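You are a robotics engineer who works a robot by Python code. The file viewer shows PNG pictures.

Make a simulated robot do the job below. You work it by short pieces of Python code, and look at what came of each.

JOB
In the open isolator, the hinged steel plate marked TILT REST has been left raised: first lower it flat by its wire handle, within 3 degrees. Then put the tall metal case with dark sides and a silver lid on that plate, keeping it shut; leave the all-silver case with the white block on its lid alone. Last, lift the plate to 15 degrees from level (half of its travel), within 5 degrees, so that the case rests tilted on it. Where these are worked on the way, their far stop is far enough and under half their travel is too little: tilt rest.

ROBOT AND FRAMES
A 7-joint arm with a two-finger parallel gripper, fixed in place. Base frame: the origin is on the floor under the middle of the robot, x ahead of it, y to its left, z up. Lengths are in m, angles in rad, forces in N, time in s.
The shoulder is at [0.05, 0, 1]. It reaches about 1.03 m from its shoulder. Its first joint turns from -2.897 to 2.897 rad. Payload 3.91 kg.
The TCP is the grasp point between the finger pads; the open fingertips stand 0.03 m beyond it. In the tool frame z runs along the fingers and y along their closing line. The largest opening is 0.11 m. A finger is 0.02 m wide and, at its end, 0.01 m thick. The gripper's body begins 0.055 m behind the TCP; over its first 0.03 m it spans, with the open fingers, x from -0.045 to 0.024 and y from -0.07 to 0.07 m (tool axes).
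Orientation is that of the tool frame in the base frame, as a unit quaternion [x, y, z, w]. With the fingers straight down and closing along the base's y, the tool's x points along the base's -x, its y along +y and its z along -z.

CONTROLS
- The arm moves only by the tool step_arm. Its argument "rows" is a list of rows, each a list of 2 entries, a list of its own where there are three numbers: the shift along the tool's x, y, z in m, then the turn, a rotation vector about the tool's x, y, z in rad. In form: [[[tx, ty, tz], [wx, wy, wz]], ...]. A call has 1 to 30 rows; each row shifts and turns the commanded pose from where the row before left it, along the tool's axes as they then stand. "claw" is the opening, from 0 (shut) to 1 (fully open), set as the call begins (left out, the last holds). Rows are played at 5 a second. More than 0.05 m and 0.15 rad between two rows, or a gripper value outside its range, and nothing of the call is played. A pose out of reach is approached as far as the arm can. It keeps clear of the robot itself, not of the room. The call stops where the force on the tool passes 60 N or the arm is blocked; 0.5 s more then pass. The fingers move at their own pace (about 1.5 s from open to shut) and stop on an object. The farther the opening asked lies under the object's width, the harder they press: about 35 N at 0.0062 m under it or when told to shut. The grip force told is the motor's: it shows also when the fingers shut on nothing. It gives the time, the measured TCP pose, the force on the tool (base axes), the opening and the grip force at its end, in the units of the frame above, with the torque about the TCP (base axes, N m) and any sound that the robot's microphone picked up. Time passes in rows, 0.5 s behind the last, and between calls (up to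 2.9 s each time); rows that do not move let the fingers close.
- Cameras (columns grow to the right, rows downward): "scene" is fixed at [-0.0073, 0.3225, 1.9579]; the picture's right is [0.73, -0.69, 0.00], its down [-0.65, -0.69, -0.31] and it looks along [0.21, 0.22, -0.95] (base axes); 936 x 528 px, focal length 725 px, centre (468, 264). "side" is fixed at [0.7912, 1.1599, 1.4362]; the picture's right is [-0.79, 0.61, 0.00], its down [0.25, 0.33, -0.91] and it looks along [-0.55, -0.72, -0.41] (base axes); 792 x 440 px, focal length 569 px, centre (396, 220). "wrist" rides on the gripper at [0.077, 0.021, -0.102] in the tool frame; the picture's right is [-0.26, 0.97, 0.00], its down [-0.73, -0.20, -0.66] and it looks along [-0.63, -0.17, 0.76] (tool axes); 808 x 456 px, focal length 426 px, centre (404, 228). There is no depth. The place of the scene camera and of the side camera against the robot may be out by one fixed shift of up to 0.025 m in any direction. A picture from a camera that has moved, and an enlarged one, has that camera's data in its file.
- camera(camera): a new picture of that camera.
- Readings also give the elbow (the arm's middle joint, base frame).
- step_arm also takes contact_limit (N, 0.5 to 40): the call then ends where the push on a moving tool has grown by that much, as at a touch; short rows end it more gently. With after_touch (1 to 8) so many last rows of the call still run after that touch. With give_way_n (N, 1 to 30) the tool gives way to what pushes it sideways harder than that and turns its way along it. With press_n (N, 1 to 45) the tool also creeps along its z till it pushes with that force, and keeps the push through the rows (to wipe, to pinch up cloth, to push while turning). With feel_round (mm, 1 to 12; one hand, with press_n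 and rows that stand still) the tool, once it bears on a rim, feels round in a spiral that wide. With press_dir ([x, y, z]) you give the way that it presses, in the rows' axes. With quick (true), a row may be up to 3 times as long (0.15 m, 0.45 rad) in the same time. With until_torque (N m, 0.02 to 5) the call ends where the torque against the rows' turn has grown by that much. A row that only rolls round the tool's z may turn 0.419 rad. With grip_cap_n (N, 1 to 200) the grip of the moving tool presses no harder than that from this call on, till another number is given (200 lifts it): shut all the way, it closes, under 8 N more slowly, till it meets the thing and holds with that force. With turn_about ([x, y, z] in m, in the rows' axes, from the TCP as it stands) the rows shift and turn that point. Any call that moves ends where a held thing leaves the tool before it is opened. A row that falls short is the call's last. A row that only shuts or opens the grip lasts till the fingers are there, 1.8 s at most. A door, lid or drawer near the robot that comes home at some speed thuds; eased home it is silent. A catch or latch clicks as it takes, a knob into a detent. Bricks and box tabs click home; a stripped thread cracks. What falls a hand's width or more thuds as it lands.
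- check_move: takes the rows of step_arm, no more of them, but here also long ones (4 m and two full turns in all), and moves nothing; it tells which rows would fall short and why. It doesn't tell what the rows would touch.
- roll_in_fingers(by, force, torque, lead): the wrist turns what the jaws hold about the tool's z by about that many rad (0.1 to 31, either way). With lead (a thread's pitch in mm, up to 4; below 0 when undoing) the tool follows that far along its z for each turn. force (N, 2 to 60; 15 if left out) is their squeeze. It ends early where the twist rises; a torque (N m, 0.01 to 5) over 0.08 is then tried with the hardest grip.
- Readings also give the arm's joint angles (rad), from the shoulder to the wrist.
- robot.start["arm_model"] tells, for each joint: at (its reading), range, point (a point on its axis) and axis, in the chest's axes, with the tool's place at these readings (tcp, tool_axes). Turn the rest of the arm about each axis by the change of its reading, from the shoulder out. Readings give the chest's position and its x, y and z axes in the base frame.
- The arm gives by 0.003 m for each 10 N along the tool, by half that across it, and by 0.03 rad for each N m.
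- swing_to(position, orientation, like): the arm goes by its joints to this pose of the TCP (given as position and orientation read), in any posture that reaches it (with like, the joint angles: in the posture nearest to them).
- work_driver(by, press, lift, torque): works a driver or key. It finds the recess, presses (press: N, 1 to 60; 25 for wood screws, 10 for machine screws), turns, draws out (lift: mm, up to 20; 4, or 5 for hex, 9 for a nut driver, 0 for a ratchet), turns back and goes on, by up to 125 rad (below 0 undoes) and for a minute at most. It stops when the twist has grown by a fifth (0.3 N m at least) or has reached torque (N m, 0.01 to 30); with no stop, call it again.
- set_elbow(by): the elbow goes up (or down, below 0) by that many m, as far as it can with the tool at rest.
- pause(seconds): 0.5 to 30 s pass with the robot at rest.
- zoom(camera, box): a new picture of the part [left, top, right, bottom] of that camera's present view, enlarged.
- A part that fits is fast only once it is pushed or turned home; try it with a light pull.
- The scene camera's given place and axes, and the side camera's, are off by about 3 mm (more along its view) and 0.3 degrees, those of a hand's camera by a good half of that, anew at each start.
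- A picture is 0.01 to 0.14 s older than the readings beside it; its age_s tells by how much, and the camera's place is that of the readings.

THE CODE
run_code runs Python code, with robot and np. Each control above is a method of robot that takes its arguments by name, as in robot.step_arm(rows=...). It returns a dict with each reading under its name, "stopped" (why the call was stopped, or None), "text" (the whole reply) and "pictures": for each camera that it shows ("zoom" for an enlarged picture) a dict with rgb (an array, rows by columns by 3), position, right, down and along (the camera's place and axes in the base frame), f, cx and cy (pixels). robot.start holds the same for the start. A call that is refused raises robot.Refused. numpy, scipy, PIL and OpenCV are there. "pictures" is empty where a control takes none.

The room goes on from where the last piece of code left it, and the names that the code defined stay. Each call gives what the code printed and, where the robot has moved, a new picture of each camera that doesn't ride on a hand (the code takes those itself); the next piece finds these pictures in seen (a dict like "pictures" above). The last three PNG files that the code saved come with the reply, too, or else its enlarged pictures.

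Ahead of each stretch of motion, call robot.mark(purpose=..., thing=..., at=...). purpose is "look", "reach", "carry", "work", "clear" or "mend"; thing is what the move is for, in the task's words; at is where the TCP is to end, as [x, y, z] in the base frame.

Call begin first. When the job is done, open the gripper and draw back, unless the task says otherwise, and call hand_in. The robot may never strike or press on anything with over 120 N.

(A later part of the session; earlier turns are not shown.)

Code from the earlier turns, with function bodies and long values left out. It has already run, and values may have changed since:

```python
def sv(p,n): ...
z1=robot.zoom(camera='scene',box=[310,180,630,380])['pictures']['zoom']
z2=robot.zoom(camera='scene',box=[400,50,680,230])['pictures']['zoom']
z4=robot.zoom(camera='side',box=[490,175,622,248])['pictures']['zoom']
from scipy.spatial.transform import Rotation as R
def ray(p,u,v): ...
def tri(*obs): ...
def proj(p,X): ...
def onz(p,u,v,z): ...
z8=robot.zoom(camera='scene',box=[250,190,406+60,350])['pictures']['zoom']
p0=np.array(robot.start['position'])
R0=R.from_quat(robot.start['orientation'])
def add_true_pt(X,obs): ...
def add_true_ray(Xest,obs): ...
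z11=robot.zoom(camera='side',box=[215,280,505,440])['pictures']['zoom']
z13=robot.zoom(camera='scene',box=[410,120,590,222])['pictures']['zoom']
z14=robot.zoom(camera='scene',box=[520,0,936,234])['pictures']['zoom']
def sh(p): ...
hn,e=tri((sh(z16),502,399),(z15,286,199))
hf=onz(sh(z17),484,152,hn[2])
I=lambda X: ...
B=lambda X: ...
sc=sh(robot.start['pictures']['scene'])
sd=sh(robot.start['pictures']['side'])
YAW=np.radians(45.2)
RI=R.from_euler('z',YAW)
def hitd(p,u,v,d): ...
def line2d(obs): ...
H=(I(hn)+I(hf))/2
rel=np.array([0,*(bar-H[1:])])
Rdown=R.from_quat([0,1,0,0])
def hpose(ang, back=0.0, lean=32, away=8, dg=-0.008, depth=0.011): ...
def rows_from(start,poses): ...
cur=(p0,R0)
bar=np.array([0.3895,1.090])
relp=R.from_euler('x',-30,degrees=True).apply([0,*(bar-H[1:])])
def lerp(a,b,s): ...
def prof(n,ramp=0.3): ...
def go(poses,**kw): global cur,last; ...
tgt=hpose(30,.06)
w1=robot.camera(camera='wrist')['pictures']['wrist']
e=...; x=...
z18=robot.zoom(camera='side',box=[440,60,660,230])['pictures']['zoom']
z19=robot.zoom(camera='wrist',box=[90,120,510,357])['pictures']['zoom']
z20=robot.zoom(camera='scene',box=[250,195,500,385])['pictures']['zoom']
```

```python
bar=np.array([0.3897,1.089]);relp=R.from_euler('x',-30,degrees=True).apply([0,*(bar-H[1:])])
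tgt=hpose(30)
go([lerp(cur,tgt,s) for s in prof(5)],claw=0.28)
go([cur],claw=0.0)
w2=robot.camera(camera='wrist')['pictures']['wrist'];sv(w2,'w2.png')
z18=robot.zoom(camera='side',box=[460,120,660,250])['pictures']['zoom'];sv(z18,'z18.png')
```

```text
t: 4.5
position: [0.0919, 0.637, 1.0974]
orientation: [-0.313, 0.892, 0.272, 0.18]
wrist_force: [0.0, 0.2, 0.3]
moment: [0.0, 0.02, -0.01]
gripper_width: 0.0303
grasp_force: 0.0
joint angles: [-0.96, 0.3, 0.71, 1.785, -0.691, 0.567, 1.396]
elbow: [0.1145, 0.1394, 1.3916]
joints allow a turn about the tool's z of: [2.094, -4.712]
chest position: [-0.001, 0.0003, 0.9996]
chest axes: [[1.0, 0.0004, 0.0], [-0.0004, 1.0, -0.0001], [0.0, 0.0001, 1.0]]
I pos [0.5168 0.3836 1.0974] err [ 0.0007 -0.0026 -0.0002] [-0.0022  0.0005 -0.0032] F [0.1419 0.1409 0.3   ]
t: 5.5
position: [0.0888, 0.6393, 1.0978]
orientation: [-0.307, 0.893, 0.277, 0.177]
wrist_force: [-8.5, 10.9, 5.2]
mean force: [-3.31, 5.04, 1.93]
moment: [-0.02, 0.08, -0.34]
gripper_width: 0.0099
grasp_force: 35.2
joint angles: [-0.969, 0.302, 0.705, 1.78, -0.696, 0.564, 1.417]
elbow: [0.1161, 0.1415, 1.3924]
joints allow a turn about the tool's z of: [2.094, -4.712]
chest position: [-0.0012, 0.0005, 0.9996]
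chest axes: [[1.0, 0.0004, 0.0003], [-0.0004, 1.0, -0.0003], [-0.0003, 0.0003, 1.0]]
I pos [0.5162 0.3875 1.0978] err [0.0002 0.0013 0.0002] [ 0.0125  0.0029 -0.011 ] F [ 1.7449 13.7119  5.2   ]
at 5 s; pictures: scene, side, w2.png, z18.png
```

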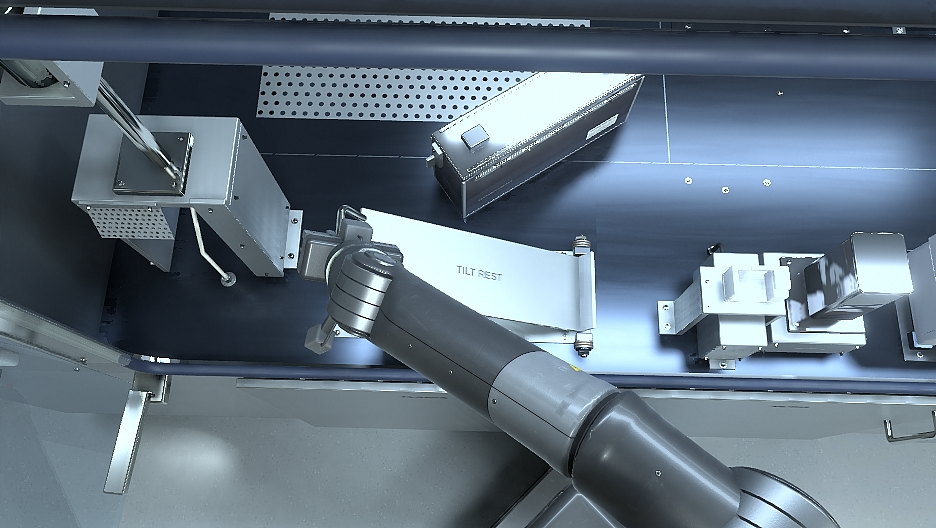

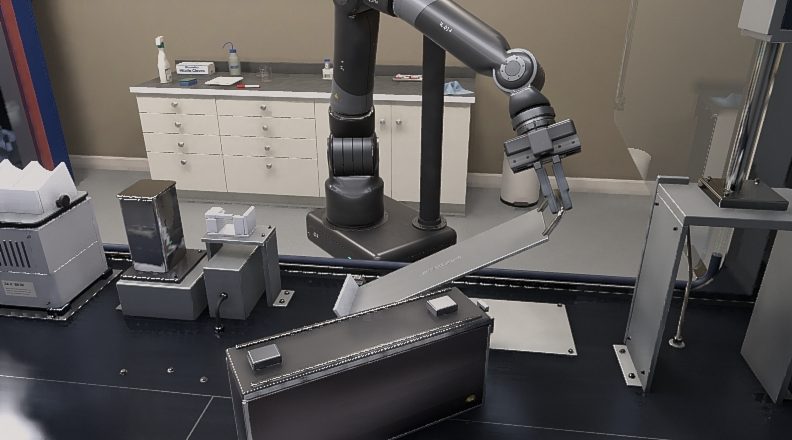

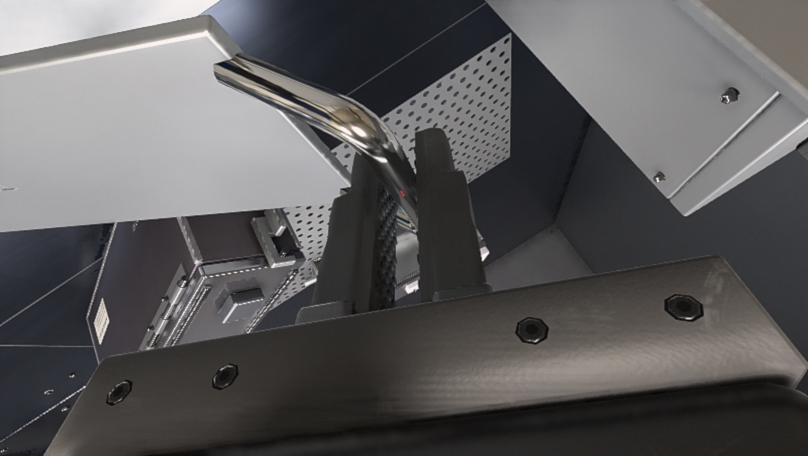

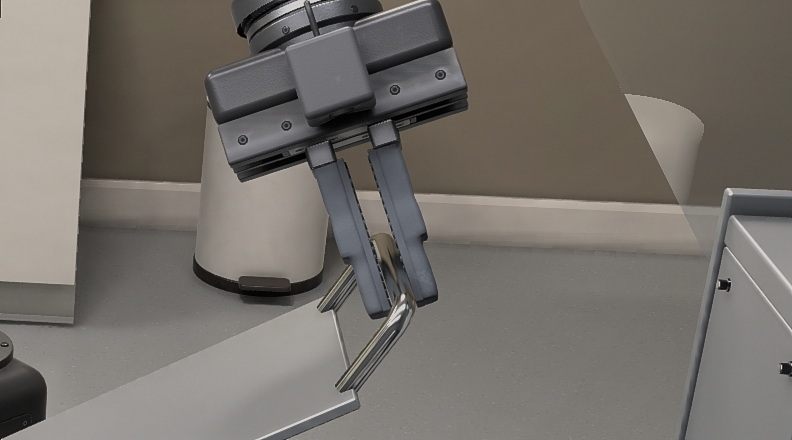

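```python
relp=relp+np.array([0,0.0017,0])
robot.mark(purpose='work',thing='tilt rest: lower it flat by its wire handle',at=list(map(float,hpose(0)[0])))
go([hpose(30-29*s) for s in prof(18)])
w3=robot.camera(camera='wrist')['pictures']['wrist'];sv(w3,'w3.png')
z18=robot.zoom(camera='side',box=[460,250,660,380])['pictures']['zoom'];sv(z18,'z18.png')
```

```text
t: 9.5
position: [0.0396, 0.6897, 0.9071]
orientation: [-0.377, 0.882, 0.054, 0.278]
wrist_force: [-1.4, 6.6, 6.8]
moment: [0.11, -0.14, -0.35]
gripper_width: 0.0099
grasp_force: 35.1
joint angles: [-1.415, 0.742, 0.469, 1.553, -1.096, 0.972, 1.621]
elbow: [0.0809, 0.309, 1.2859]
joints allow a turn about the tool's z of: [1.571, -4.712]
chest position: [-0.001, 0.0003, 0.9996]
chest axes: [[1.0, 0.0004, 0.0001], [-0.0004, 1.0, -0.0001], [-0.0001, 0.0001, 1.0]]
heard: click
I pos [0.5173 0.4579 0.9071] err [ 0.0013 -0.0007  0.0023] [ 0.0076 -0.0054 -0.0136] F [3.6967 5.644  6.8   ]
at 9 s; pictures: scene, side, w3.png, z18.png
```

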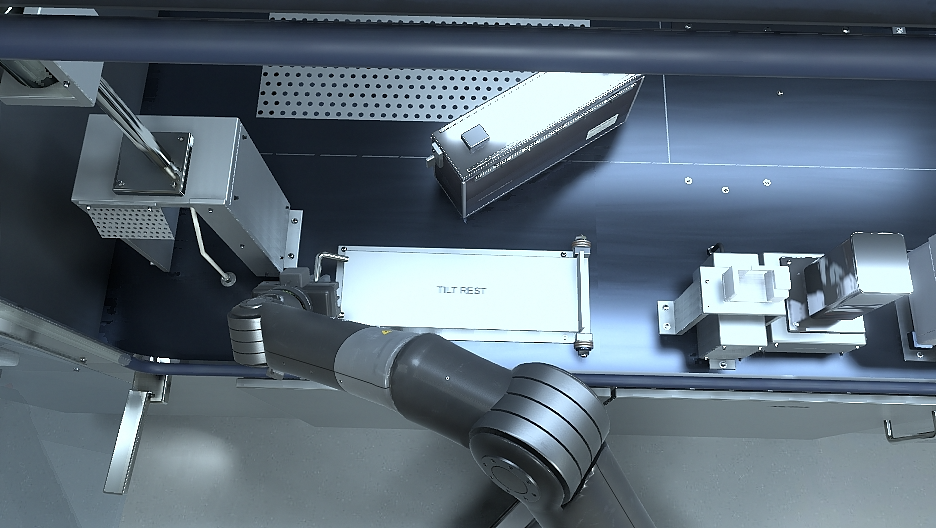

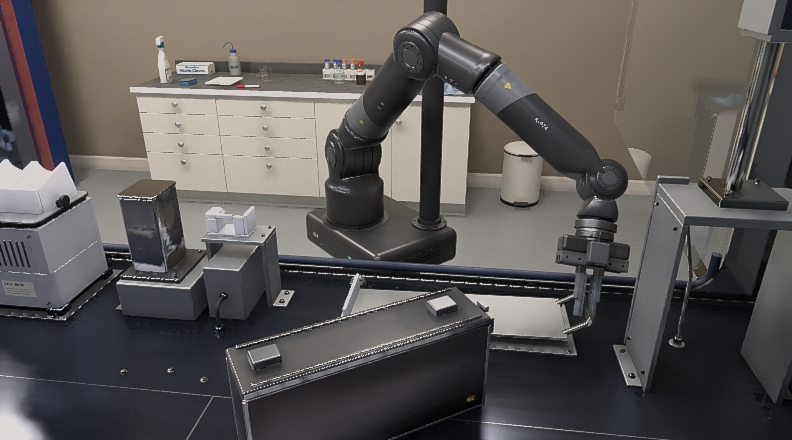

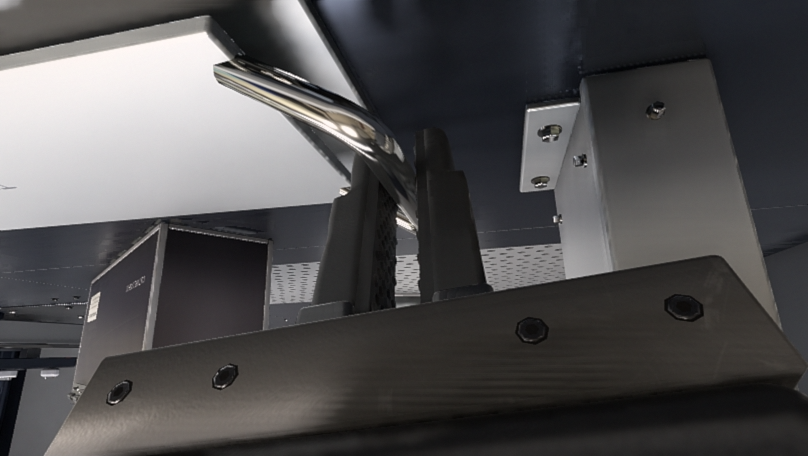

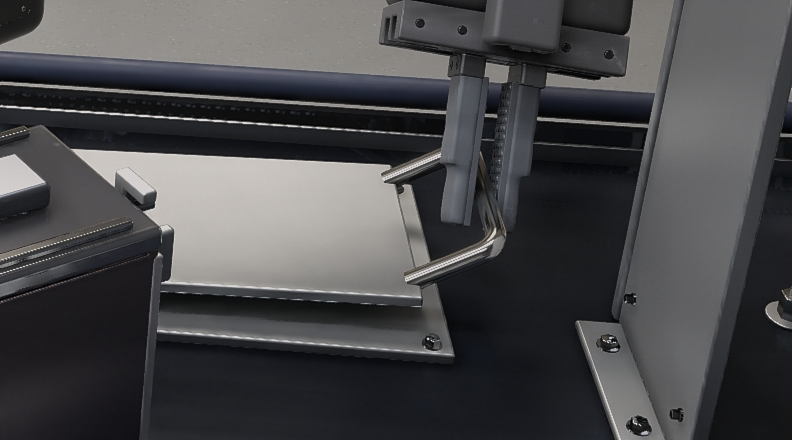

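```python
go([hpose(a) for a in (0.55,0.1,-0.25,-0.55,-0.8)],contact_limit=8)
z18=robot.zoom(camera='side',box=[460,250,660,380])['pictures']['zoom'];sv(z18,'z18.png')
z21=robot.zoom(camera='scene',box=[300,200,620,380])['pictures']['zoom'];sv(z21,'z21.png')
w4=robot.camera(camera='wrist')['pictures']['wrist']
z22=robot.zoom(camera='wrist',box=[0,200,380,414])['pictures']['zoom'];sv(z22,'z22.png')
```

```text
STOPPED stopped in row 5: the force on the tool changed by as much as was asked; the commanded pose now lies on the row's line, as far along as the tool got
t: 11.0
position: [0.0393, 0.6898, 0.8986]
orientation: [-0.379, 0.88, 0.042, 0.282]
wrist_force: [-1.7, 2.3, 0.2]
moment: [0.01, -0.01, -0.08]
gripper_width: 0.0099
grasp_force: 35.1
joint angles: [-1.429, 0.761, 0.461, 1.539, -1.098, 0.991, 1.616]
elbow: [0.077, 0.3136, 1.2784]
joints allow a turn about the tool's z of: [1.571, -4.712]
chest position: [-0.001, 0.0003, 0.9996]
chest axes: [[1.0, 0.0004, 0.0], [-0.0004, 1.0, -0.0001], [0.0, 0.0001, 1.0]]
heard: click
stopped in row 5: the force on the tool changed by as much as was asked; the commanded pose now lies on the row's line, as far along as the tool got
I pos [0.5172 0.4582 0.8986] err [ 0.0011 -0.0015  0.0067] [ 0.0132 -0.0046 -0.0155] F [0.4341 2.8269 0.2   ]
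at 11 s; pictures: scene, side, z18.png, z21.png, z22.png
```

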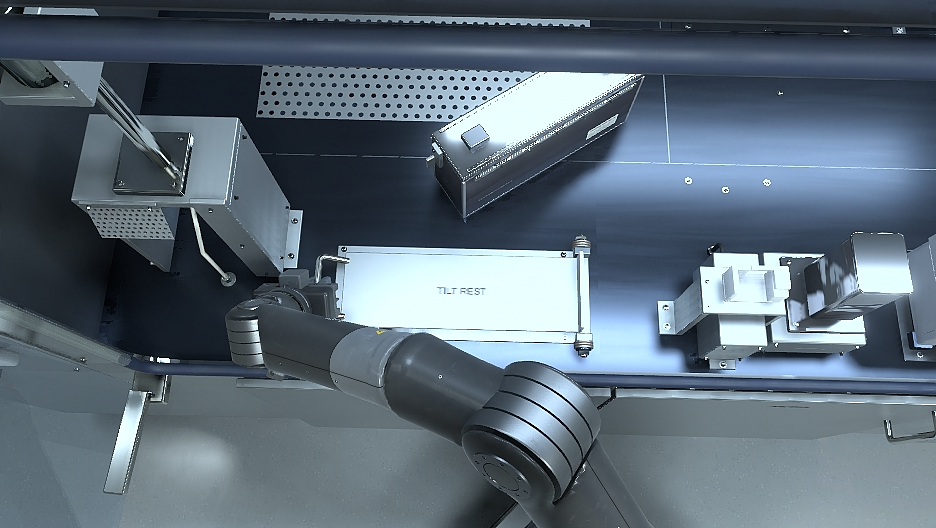

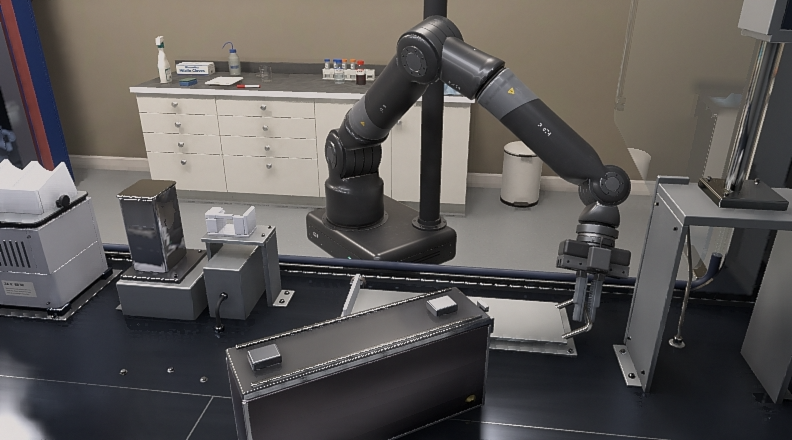

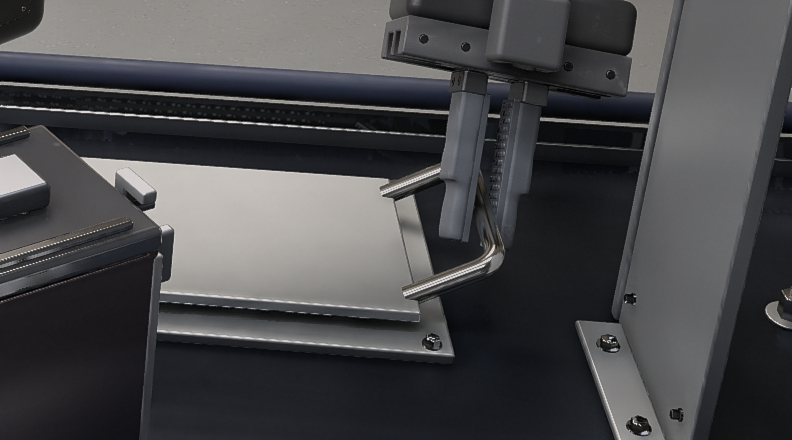

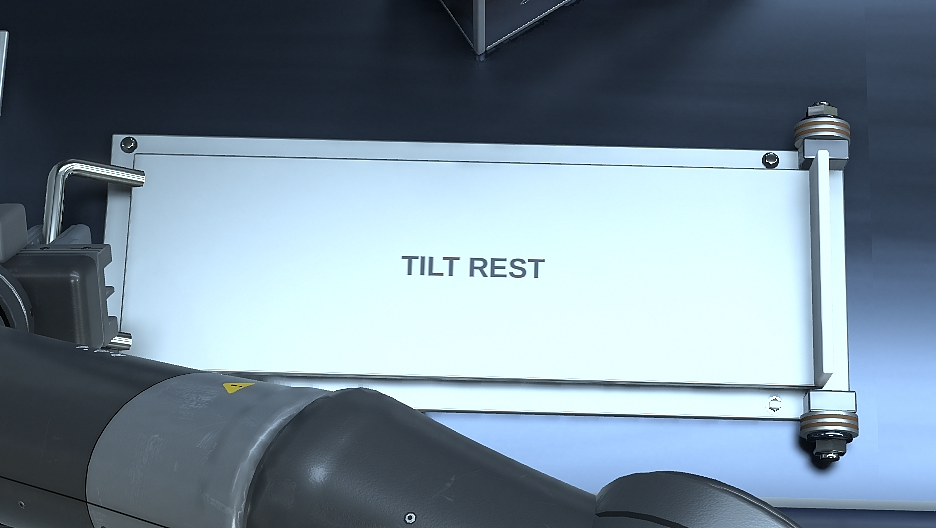

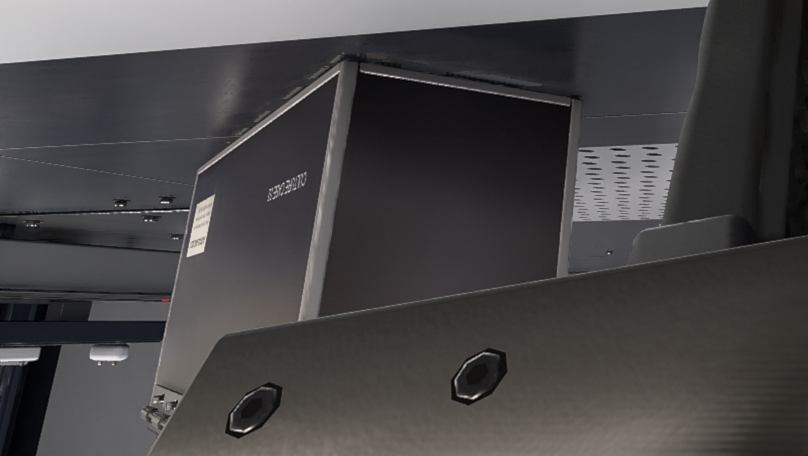

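```python
flat_meas=cur
x,e=tri((sh(z21),134,154),(sh(z18),419,313));print('plate corner',I(x),e,np.degrees(np.arctan2(I(x)[2]-H[2]-.0035,I(x)[1]-H[1])))
for uv in [(134,154),(809,170),(814,386),(200,371)]: print('plate',I(onz(sh(z21),*uv,0.868)))
for n,obs in [('top latch near',[(sh(z13),279,305),(sh(z11),653,24)]),('top latch far',[(sh(z13),112,72),(sh(z11),752,105)]),
  ('bot latch near',[(sh(z13),282,509),(z22,350,61)]),('bot latch far',[(sh(z13),133,303),(z22,578,99),(sh(z11),735,345)]),('bot end near',[(sh(z14),235,273),(z22,197,171),(z19,45,305)]),
  ('latch top',[(sh(z13),142,145),(sh(z11),732,67)]),('pad',[(sh(z13),339,80),(sh(z11),620,63)])]:
    x,e=tri(*obs);print(n,I(x),e)
ZT=0.998
cs=np.array([I(onz(sh(z11),*uv,ZT)) for uv in [(653,24),(752,105),(78,313),(31,196)]]);print(cs)
print([np.linalg.norm(cs[i]-cs[(i+1)%4]) for i in range(4)],cs.mean(0))
for a,b in [(0,3),(1,2)]:
    v=cs[a]-cs[b];print(np.degrees(np.arctan2(-v[0],v[1])))
bs=np.array([I(onz(p,*uv,0.846)) for p,uv in [(sh(z13),(282,509)),(sh(z13),(133,303)),(sh(z14),(235,273))]]);print(bs)
v=bs[0]-bs[2];print(np.linalg.norm(v),np.degrees(np.arctan2(-v[0],v[1])))
ts=np.array([I(onz(p,*uv,ZT)) for p,uv in [(sh(z13),(279,305)),(sh(z13),(112,72)),(sh(z2),(765,71))]]);print(ts)
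v=ts[0]-ts[2];print(np.linalg.norm(v),np.degrees(np.arctan2(-v[0],v[1])))
print('hinge',I(onz(sh(z13),345,305,0.983)),'latch tab',I(onz(sh(z13),88,208,0.985)))
for uv in [(700,120),(500,200)]: print('other case foot',I(onz(z19,*uv,0.846)))
```

```text
plate corner [0.5893 0.4208 0.865 ] [0.0, 0.0] -0.4618917662080076
plate [0.5883 0.4202 0.868 ]
plate [0.5883 0.0567 0.868 ]
plate [0.4698 0.0566 0.868 ]
plate [0.4698 0.3766 0.868 ]
top latch near [0.6606 0.2352 0.997 ] [0.0006, 0.0006]
top latch far [0.7313 0.2852 0.9971] [0.0002, 0.0002]
bot latch near [0.6584 0.2364 0.8501] [0.0011, 0.0011]
bot latch far [0.7304 0.286  0.848 ] [0.0023, 0.0026, 0.0022]
bot end near [ 0.8393 -0.0321  0.8527] [0.0004, 0.0013, 0.0009]
latch top [0.7061 0.2755 1.0022] [0.0001, 0.0001]
pad [0.7232 0.2203 1.0108] [0.0004, 0.0004]
[[ 0.6622  0.2345  0.998 ]
 [ 0.7326  0.2853  0.998 ]
 [ 0.9166  0.0128  0.998 ]
 [ 0.8463 -0.0361  0.998 ]]
[np.float64(0.08674844832036627), np.float64(0.3287949169737784), np.float64(0.08560860773709161), np.float64(0.32735380960566035)] [0.7894 0.1241 0.998 ]
34.221182419041206
34.027416003017365
[[ 0.6591  0.2357  0.846 ]
 [ 0.7289  0.2855  0.846 ]
 [ 0.8435 -0.0334  0.846 ]]
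0.32623498395246453 34.414291738505845
[[ 0.6601  0.2358  0.998 ]
 [ 0.7308  0.285   0.998 ]
 [ 0.8389 -0.0273  0.998 ]]
0.3181450986942784 34.19735936097542
hinge [0.6674 0.2175 0.983 ] latch tab [0.6947 0.2909 0.985 ]
other case foot [1.2251 0.4692 0.846 ]
other case foot [1.1183 0.2443 0.846 ]
at 11 s; pictures: none, as the robot has not moved
```

```python
cur=hpose(0.1)
CY=34.2;CC=np.array([0.7885,0.1245])
def cpose(c,yaw,z,off=0.003,tilt=0):
    Rz=R.from_euler('z',yaw,degrees=True)
    p=np.array([c[0],c[1],z])+Rz.apply([-off,0,0])
    return B(p),RI*Rz*R.from_euler('y',-tilt,degrees=True)*R.from_euler('z',-90,degrees=True)*Rdown
ZG=0.958
for zz in (1.045,1.06,1.08):
    print(zz,robot.check_move(rows=rows_from(cur,[hpose(0,.08),cpose([0.6,0.3],60,1.08),cpose(CC,CY,zz),cpose(CC,CY,ZG),cpose(CC,CY,ZG+.07),cpose([0.53,0.225],0,ZG+.07),cpose([0.53,0.225],0,ZG+.02),cpose([0.53,0.225],0,ZG+.13)]))['text'])
```

```text
1.045 every row is in reach
1.06 every row is in reach
1.08 every row is in reach
at 11 s; pictures: scene, side
```

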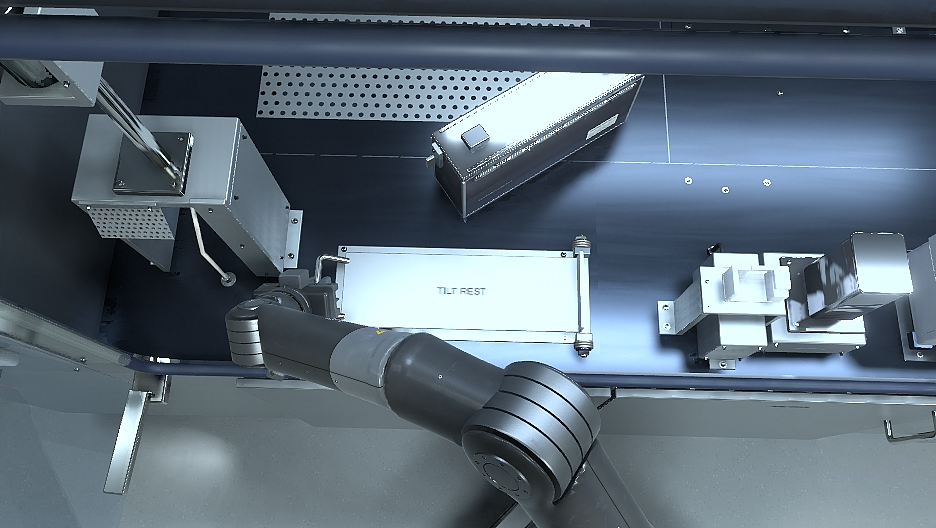

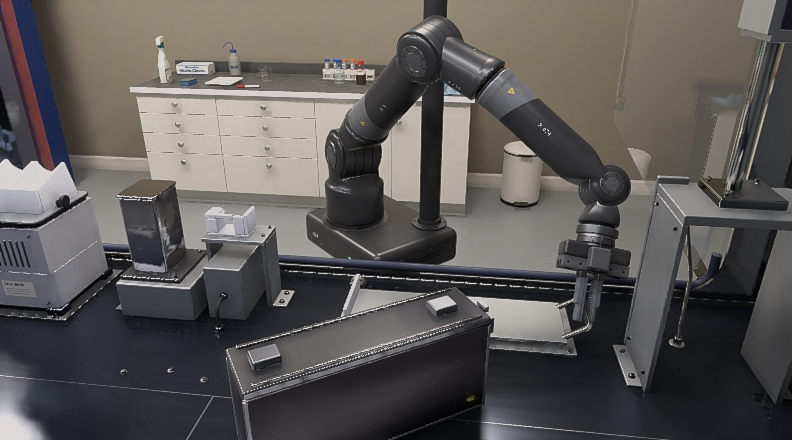

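```python
from math import comb
def bez(ctrl,ss):
    ctrl=np.array(ctrl);n=len(ctrl)-1;t=np.linspace(0,1,400)[:,None]
    c=sum(comb(n,i)*t**i*(1-t)**(n-i)*ctrl[i] for i in range(n+1))
    L=np.r_[0,np.cumsum(np.linalg.norm(np.diff(c,axis=0),axis=1))]
    return np.array([[np.interp(s*L[-1],L,c[:,k]) for k in range(3)] for s in ss])
def path(a,b,mids,n,r0=0.0,r1=1.0,ramp=.3):
    ss=prof(n,ramp);pts=bez([I(a[0])]+mids+[I(b[0])],ss);out=[]
    for s,p in zip(ss,pts):
        u=np.clip((s-r0)/(r1-r0),0,1);u=0.5*u+0.5*u*u*(3-2*u)
        out.append((B(p),lerp(a,b,u)[1]))
    return out
def grid(lo,hi,st=.008):
    return np.stack(np.meshgrid(*[np.linspace(l,h,max(2,int((h-l)/st)+1)) for l,h in zip(lo,hi)]),-1).reshape(-1,3)
def handpts(w):
    L=[grid([-.024,-.06,-.105],[.024,.06,-.055]),grid([-.045,-.02,-.11],[0,.02,-.065]),grid([-.04,-.04,-.16],[.04,.04,-.105]),grid([-.05,-.05,-.26],[.05,.05,-.16]),grid([.06,0,-.14],[.11,.045,-.09])]
    for s in (-1,1):
        L+= [grid([-.01,w/2,0],[.01,w/2+.01,.03],.004)*[1,s,1],grid([-.011,w/2,-.055],[.011,w/2+.016,0],.004)*[1,s,1]]
    return np.vstack(L)
def boxd(X,c,half,rot=None):
    Y=X-c
    if rot is not None: Y=rot.inv().apply(Y)
    q=np.abs(Y)-half;return (np.linalg.norm(np.maximum(q,0),axis=1)+np.minimum(q.max(1),0)).min()
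def clear(poses,w,boxes):
    hp=handpts(w);return {n:round(min(boxd(I(p+r.apply(hp)),*b) for p,r in poses),4) for n,b in boxes.items()}
def steps(poses):
    rw=np.array(rows_from(cur,poses));return np.linalg.norm(rw,axis=2).max(0)
stand=(np.array([.614,.615,.995]),np.array([.063,.096,.15]),None)
Rc=R.from_euler('z',CY,degrees=True)
ps=path(cur,cpose(CC,CY,1.05),[I(cur[0])+[-.05,0.005,.15],[.52,.35,1.13],[.74,.17,1.10]],19,.07,.97,.25)
print(steps(ps),clear(ps[2:],.11,{'stand':stand,'case':(np.array([*CC,.929]),np.array([.05,.19,.082]),Rc)}))
print(np.array([I(p) for p,r in ps]))
print(robot.check_move(rows=rows_from(cur,ps))['text'])
```

```text
[0.0399 0.1119] {'stand': np.float64(0.0207), 'case': np.float64(0.0092)}
[[0.5147 0.4593 0.9024]
 [0.511  0.4592 0.9144]
 [0.5059 0.4577 0.9347]
 [0.5014 0.452  0.9632]
 [0.5019 0.438  0.9981]
 [0.5111 0.4158 1.0297]
 [0.5278 0.3888 1.0536]
 [0.5495 0.3598 1.0703]
 [0.5741 0.3305 1.0814]
 [0.6005 0.3014 1.0881]
 [0.628  0.2727 1.0912]
 [0.6562 0.2445 1.0913]
 [0.6849 0.217  1.0887]
 [0.7137 0.19   1.0834]
 [0.7409 0.1649 1.0756]
 [0.7616 0.146  1.0669]
 [0.7758 0.1328 1.0587]
 [0.7836 0.1252 1.0524]
 [0.786  0.1228 1.05  ]]
every row is in reach
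at 11 s; pictures: scene, side
```

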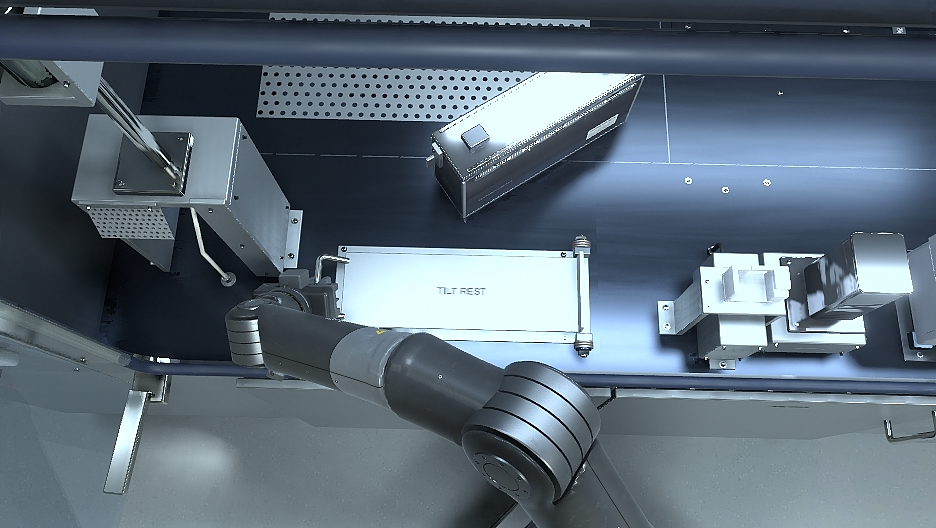

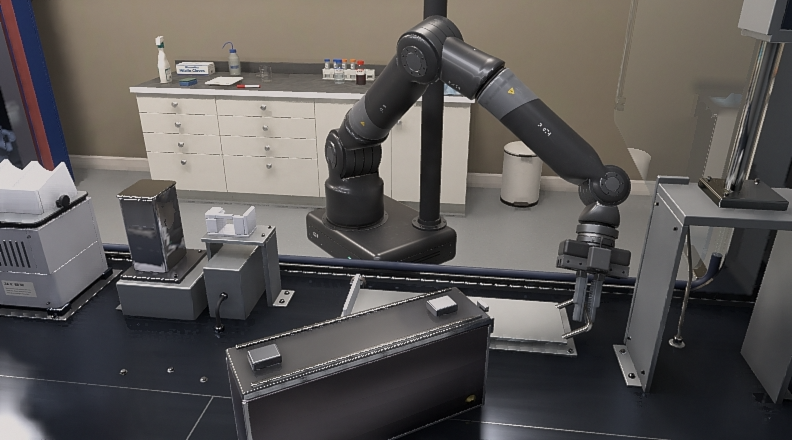

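```python
robot.mark(purpose='clear',thing='wire handle of the tilt rest',at=list(map(float,cur[0])))
go([cur],claw=0.24)
robot.mark(purpose='reach',thing='tall metal case with dark sides and a silver lid',at=list(map(float,cpose(CC,CY,ZG)[0])))
go(ps,claw=1.0)
w5=robot.camera(camera='wrist')['pictures']['wrist'];sv(w5,'w5.png')
z23=robot.zoom(camera='side',box=[215,220,505,400])['pictures']['zoom'];sv(z23,'z23.png')
z24=robot.zoom(camera='side',box=[460,250,660,380])['pictures']['zoom'];sv(z24,'z24.png')
```

```text
t: 12.0
position: [0.0386, 0.6897, 0.8976]
orientation: [-0.385, 0.878, 0.04, 0.28]
wrist_force: [0.1, 0.5, -0.5]
mean force: [-0.74, 0.92, 0.36]
moment: [-0.02, 0.01, 0.02]
gripper_width: 0.0269
grasp_force: 0.1
joint angles: [-1.426, 0.761, 0.463, 1.543, -1.096, 0.99, 1.604]
elbow: [0.0774, 0.3121, 1.2829]
joints allow a turn about the tool's z of: [1.571, -4.712]
chest position: [-0.001, 0.0003, 0.9996]
chest axes: [[1.0, 0.0004, 0.0], [-0.0004, 1.0, -0.0001], [0.0, 0.0001, 1.0]]
I pos [0.5166 0.4586 0.8976] err [ 0.0006 -0.0006 -0.0008] [-0.0081  0.0016 -0.0044] F [ 0.4252  0.2814 -0.5   ]
t: 16.3
position: [0.4673, 0.643, 1.051]
orientation: [0.093, 0.996, -0.004, 0.003]
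wrist_force: [0.2, -0.2, -0.8]
moment: [0.01, 0.04, -0.01]
gripper_width: 0.1099
grasp_force: 0.0
joint angles: [-0.878, 0.99, 0.428, 0.571, -0.367, 1.625, 1.292]
elbow: [0.2729, 0.2968, 1.1976]
joints allow a turn about the tool's z of: [1.745, -4.363]
chest position: [-0.0009, 0.0003, 0.9996]
chest axes: [[1.0, 0.0004, -0.0001], [-0.0004, 1.0, -0.0001], [0.0001, 0.0001, 1.0]]
I pos [0.7855 0.1215 1.051 ] err [-0.0005 -0.0013  0.001 ] [-0.0097  0.0024 -0.0012] F [-0.001  -0.2828 -0.8   ]
at 16 s; pictures: scene, side, w5.png, z23.png, z24.png
```

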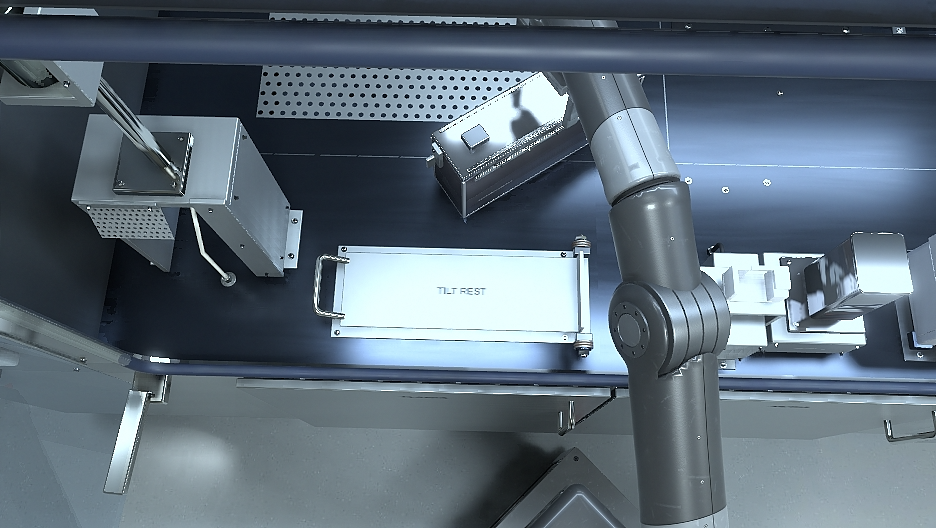

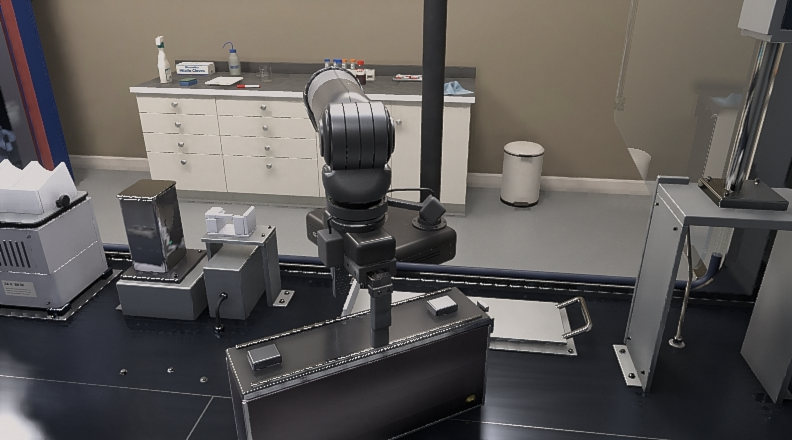

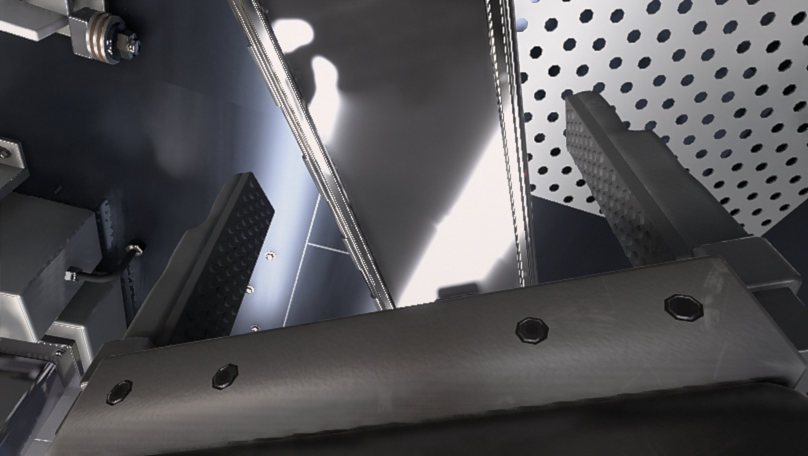

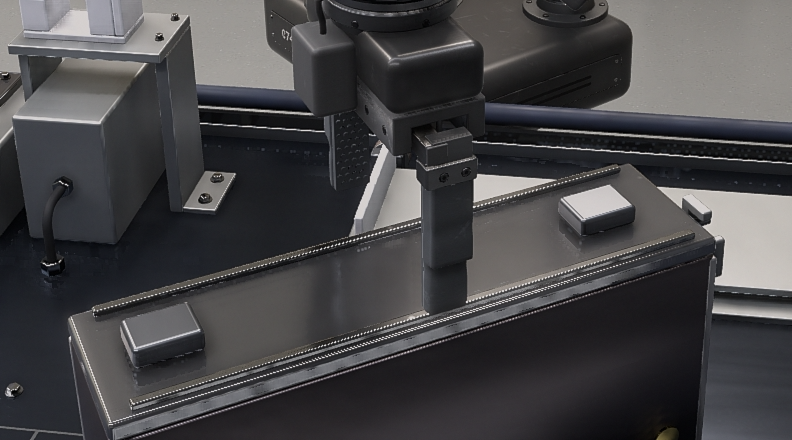

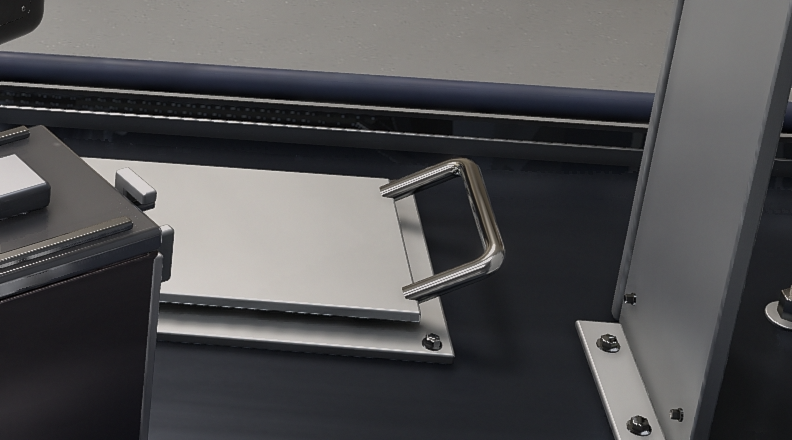

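```python
m=(np.array(last['position']),R.from_quat(last['orientation']))
for uv,zz in [((514,5),.996),((538,280),.996),((229,0),.985),((381,308),.985)]:
    print(uv,cur[1].inv().apply(onz(w5,*uv,zz)-m[0]))
for x in (-.01,.01): print(proj(sh(z23),m[0]+m[1].apply([x,.065,.03])),proj(sh(z23),m[0]+m[1].apply([x,-.055,.03])),proj(w5,m[0]+m[1].apply([x,.055,.03])),proj(w5,m[0]+m[1].apply([x,-.055,.03])))
z25=robot.zoom(camera='wrist',box=[200,0,620,237])['pictures']['zoom'];sv(z25,'z25.png')
```

```text
(514, 5) [0.0302 0.0461 0.055 ]
(538, 280) [-0.1116  0.0457  0.055 ]
(229, 0) [ 0.0548 -0.0497  0.066 ]
(381, 308) [-0.1268 -0.0492  0.066 ]
[435.8283 309.7184] [343.3439 188.3689] [563.572 140.791] [274.0078 205.4431]
[473.278  298.5125] [377.0608 179.8788] [562.2078  86.7164] [248.942  163.3061]
at 16 s; pictures: z25.png
```

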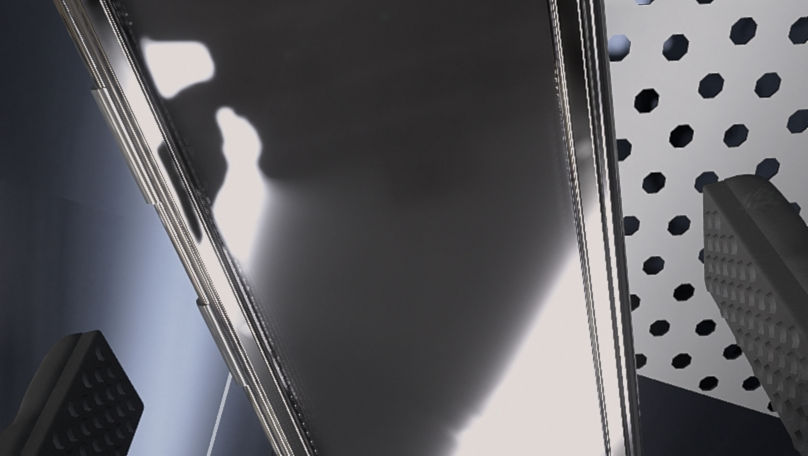

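```python
cur=(cur[0]+B([0,-.001,0]),R.from_rotvec(B([-.008,.002,-.002]))*cur[1])
tgt=cpose(CC+Rc.apply([0,.003,0])[:2],CY,ZG,off=0.0053)
ps=path(cur,tgt,[I(tgt[0])+[0,0,.08],I(tgt[0])+[0,0,.05]],8,0,.4)
go(ps)
if not last['stopped']:
    go([cur],claw=0.0)
w6=robot.camera(camera='wrist')['pictures']['wrist'];sv(w6,'w6.png')
z23=robot.zoom(camera='side',box=[215,260,505,440])['pictures']['zoom'];sv(z23,'z23.png')
z26=robot.zoom(camera='scene',box=[400,50,680,230])['pictures']['zoom'];sv(z26,'z26.png')
```

```text
t: 18.3
position: [0.4645, 0.6435, 0.961]
orientation: [0.093, 0.996, -0.002, 0.0]
wrist_force: [0.1, -0.1, 0.1]
moment: [-0.01, 0.0, -0.01]
gripper_width: 0.1099
grasp_force: 0.1
joint angles: [-0.824, 0.988, 0.452, 0.826, -0.384, 1.396, 1.344]
elbow: [0.2863, 0.2844, 1.1998]
joints allow a turn about the tool's z of: [1.745, -4.538]
chest position: [-0.0009, 0.0003, 0.9996]
chest axes: [[1.0, 0.0004, -0.0001], [-0.0004, 1.0, -0.0001], [0.0001, 0.0001, 1.0]]
I pos [0.7839 0.1238 0.961 ] err [ 0.0015 -0.0002  0.003 ] [-0.0025  0.0031 -0.0012] F [-0.0005 -0.1414  0.1   ]
t: 19.9
position: [0.4648, 0.6444, 0.9607]
orientation: [0.092, 0.996, 0.0, 0.001]
wrist_force: [0.5, -3.7, 0.0]
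mean force: [-0.07, 0.43, -0.01]
moment: [0.25, 0.38, 0.05]
gripper_width: 0.0922
grasp_force: 34.8
joint angles: [-0.82, 0.986, 0.454, 0.831, -0.382, 1.388, 1.342]
elbow: [0.2883, 0.2838, 1.202]
joints allow a turn about the tool's z of: [1.745, -4.538]
chest position: [-0.0009, 0.0003, 0.9996]
chest axes: [[1.0, 0.0004, -0.0001], [-0.0004, 1.0, -0.0001], [0.0001, 0.0001, 1.0]]
I pos [0.7848 0.1243 0.9607] err [0.0023 0.0003 0.0027] [-0.0015 -0.0013  0.0008] F [-2.2731 -2.9619  0.    ]
at 20 s; pictures: scene, side, w6.png, z23.png, z26.png
```

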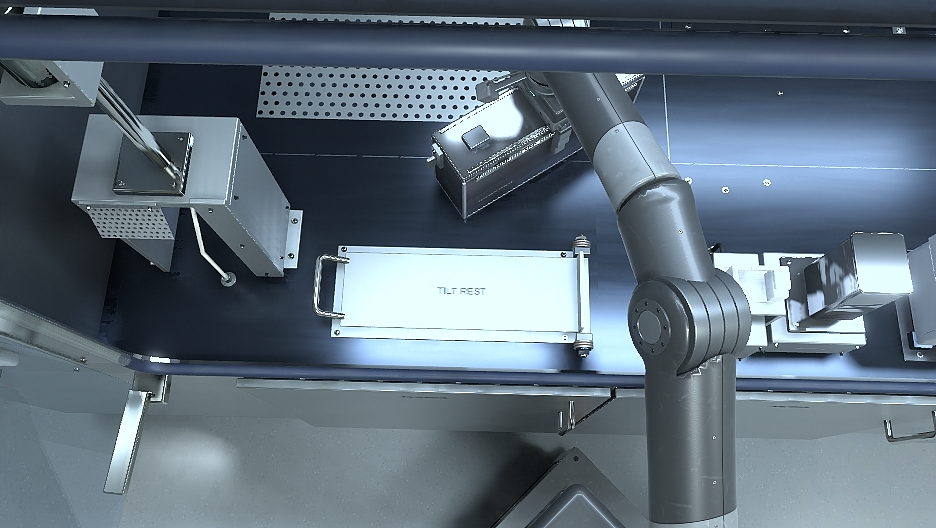

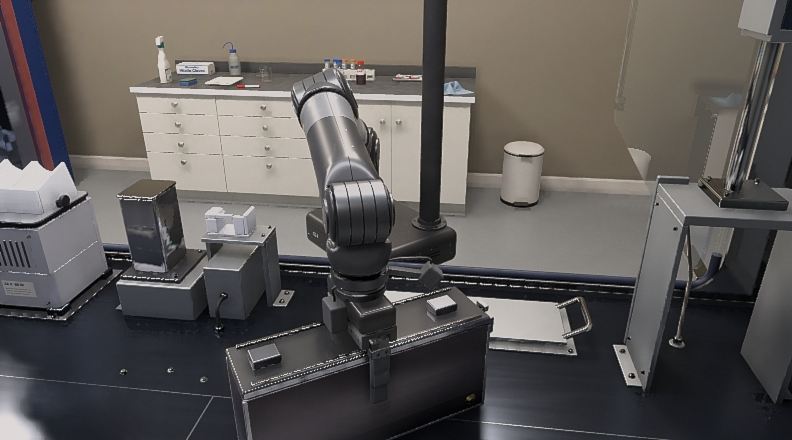

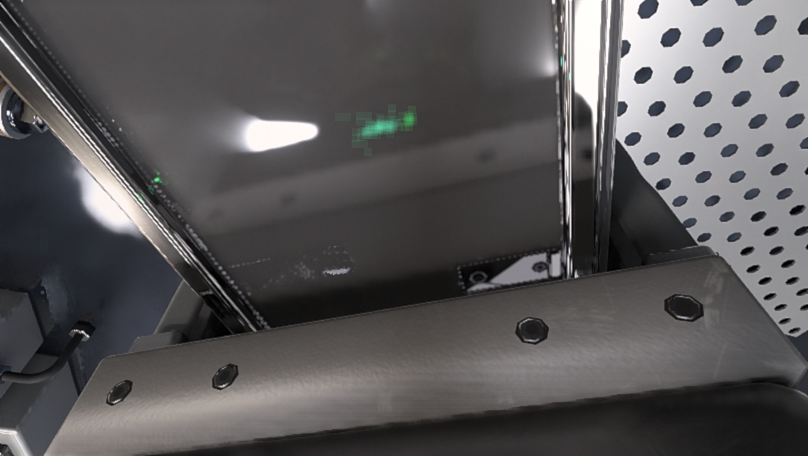

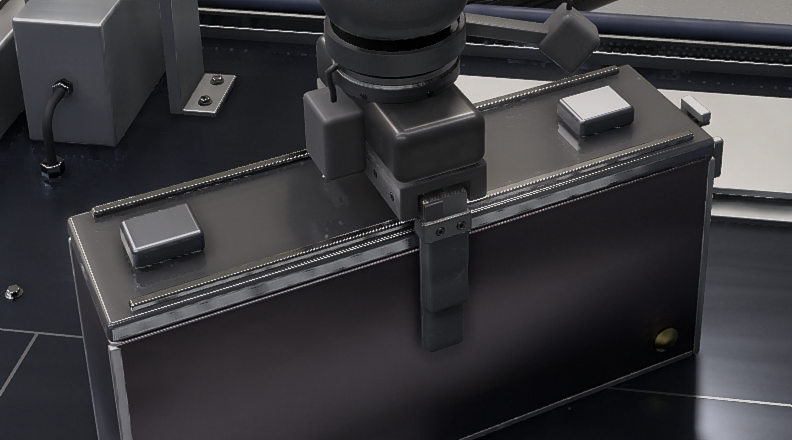

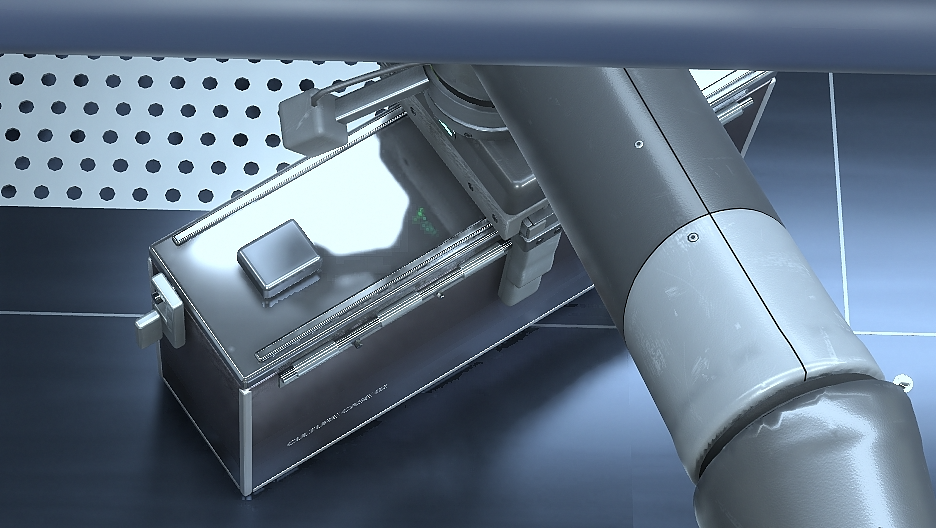

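```python
grasp_meas=(np.array(last['position']),R.from_quat(last['orientation']));grasp_cmd=cur
robot.mark(purpose='carry',thing='tall metal case onto the tilt rest',at=list(map(float,cpose([.529,.228],0,ZG+.02)[0])))
tgt=(cur[0]+[0,0,.04],cur[1])
go([lerp(cur,tgt,s) for s in prof(6)])
z23=robot.zoom(camera='side',box=[215,240,505,440])['pictures']['zoom'];sv(z23,'z23.png')
z26=robot.zoom(camera='scene',box=[400,50,680,230])['pictures']['zoom'];sv(z26,'z26.png')
w7=robot.camera(camera='wrist')['pictures']['wrist'];sv(w7,'w7.png')
```

```text
t: 22.1
position: [0.4639, 0.6425, 1.0012]
orientation: [0.092, 0.996, 0.0, 0.002]
wrist_force: [0.7, 0.0, -12.8]
moment: [-0.02, -0.03, 0.0]
gripper_width: 0.0922
grasp_force: 35.8
joint angles: [-0.834, 0.963, 0.45, 0.764, -0.372, 1.47, 1.33]
elbow: [0.279, 0.2843, 1.2091]
joints allow a turn about the tool's z of: [1.745, -4.538]
chest position: [-0.0008, 0.0005, 0.9996]
chest axes: [[1.0, 0.0004, -0.0003], [-0.0004, 1.0, -0.0004], [0.0003, 0.0004, 1.0]]
I pos [0.7828 0.1236 1.0012] err [ 0.0003 -0.0004  0.0032] [-0.0031 -0.0025  0.0008] F [  0.4932  -0.4967 -12.8   ]
at 22 s; pictures: scene, side, z23.png, z26.png, w7.png
```

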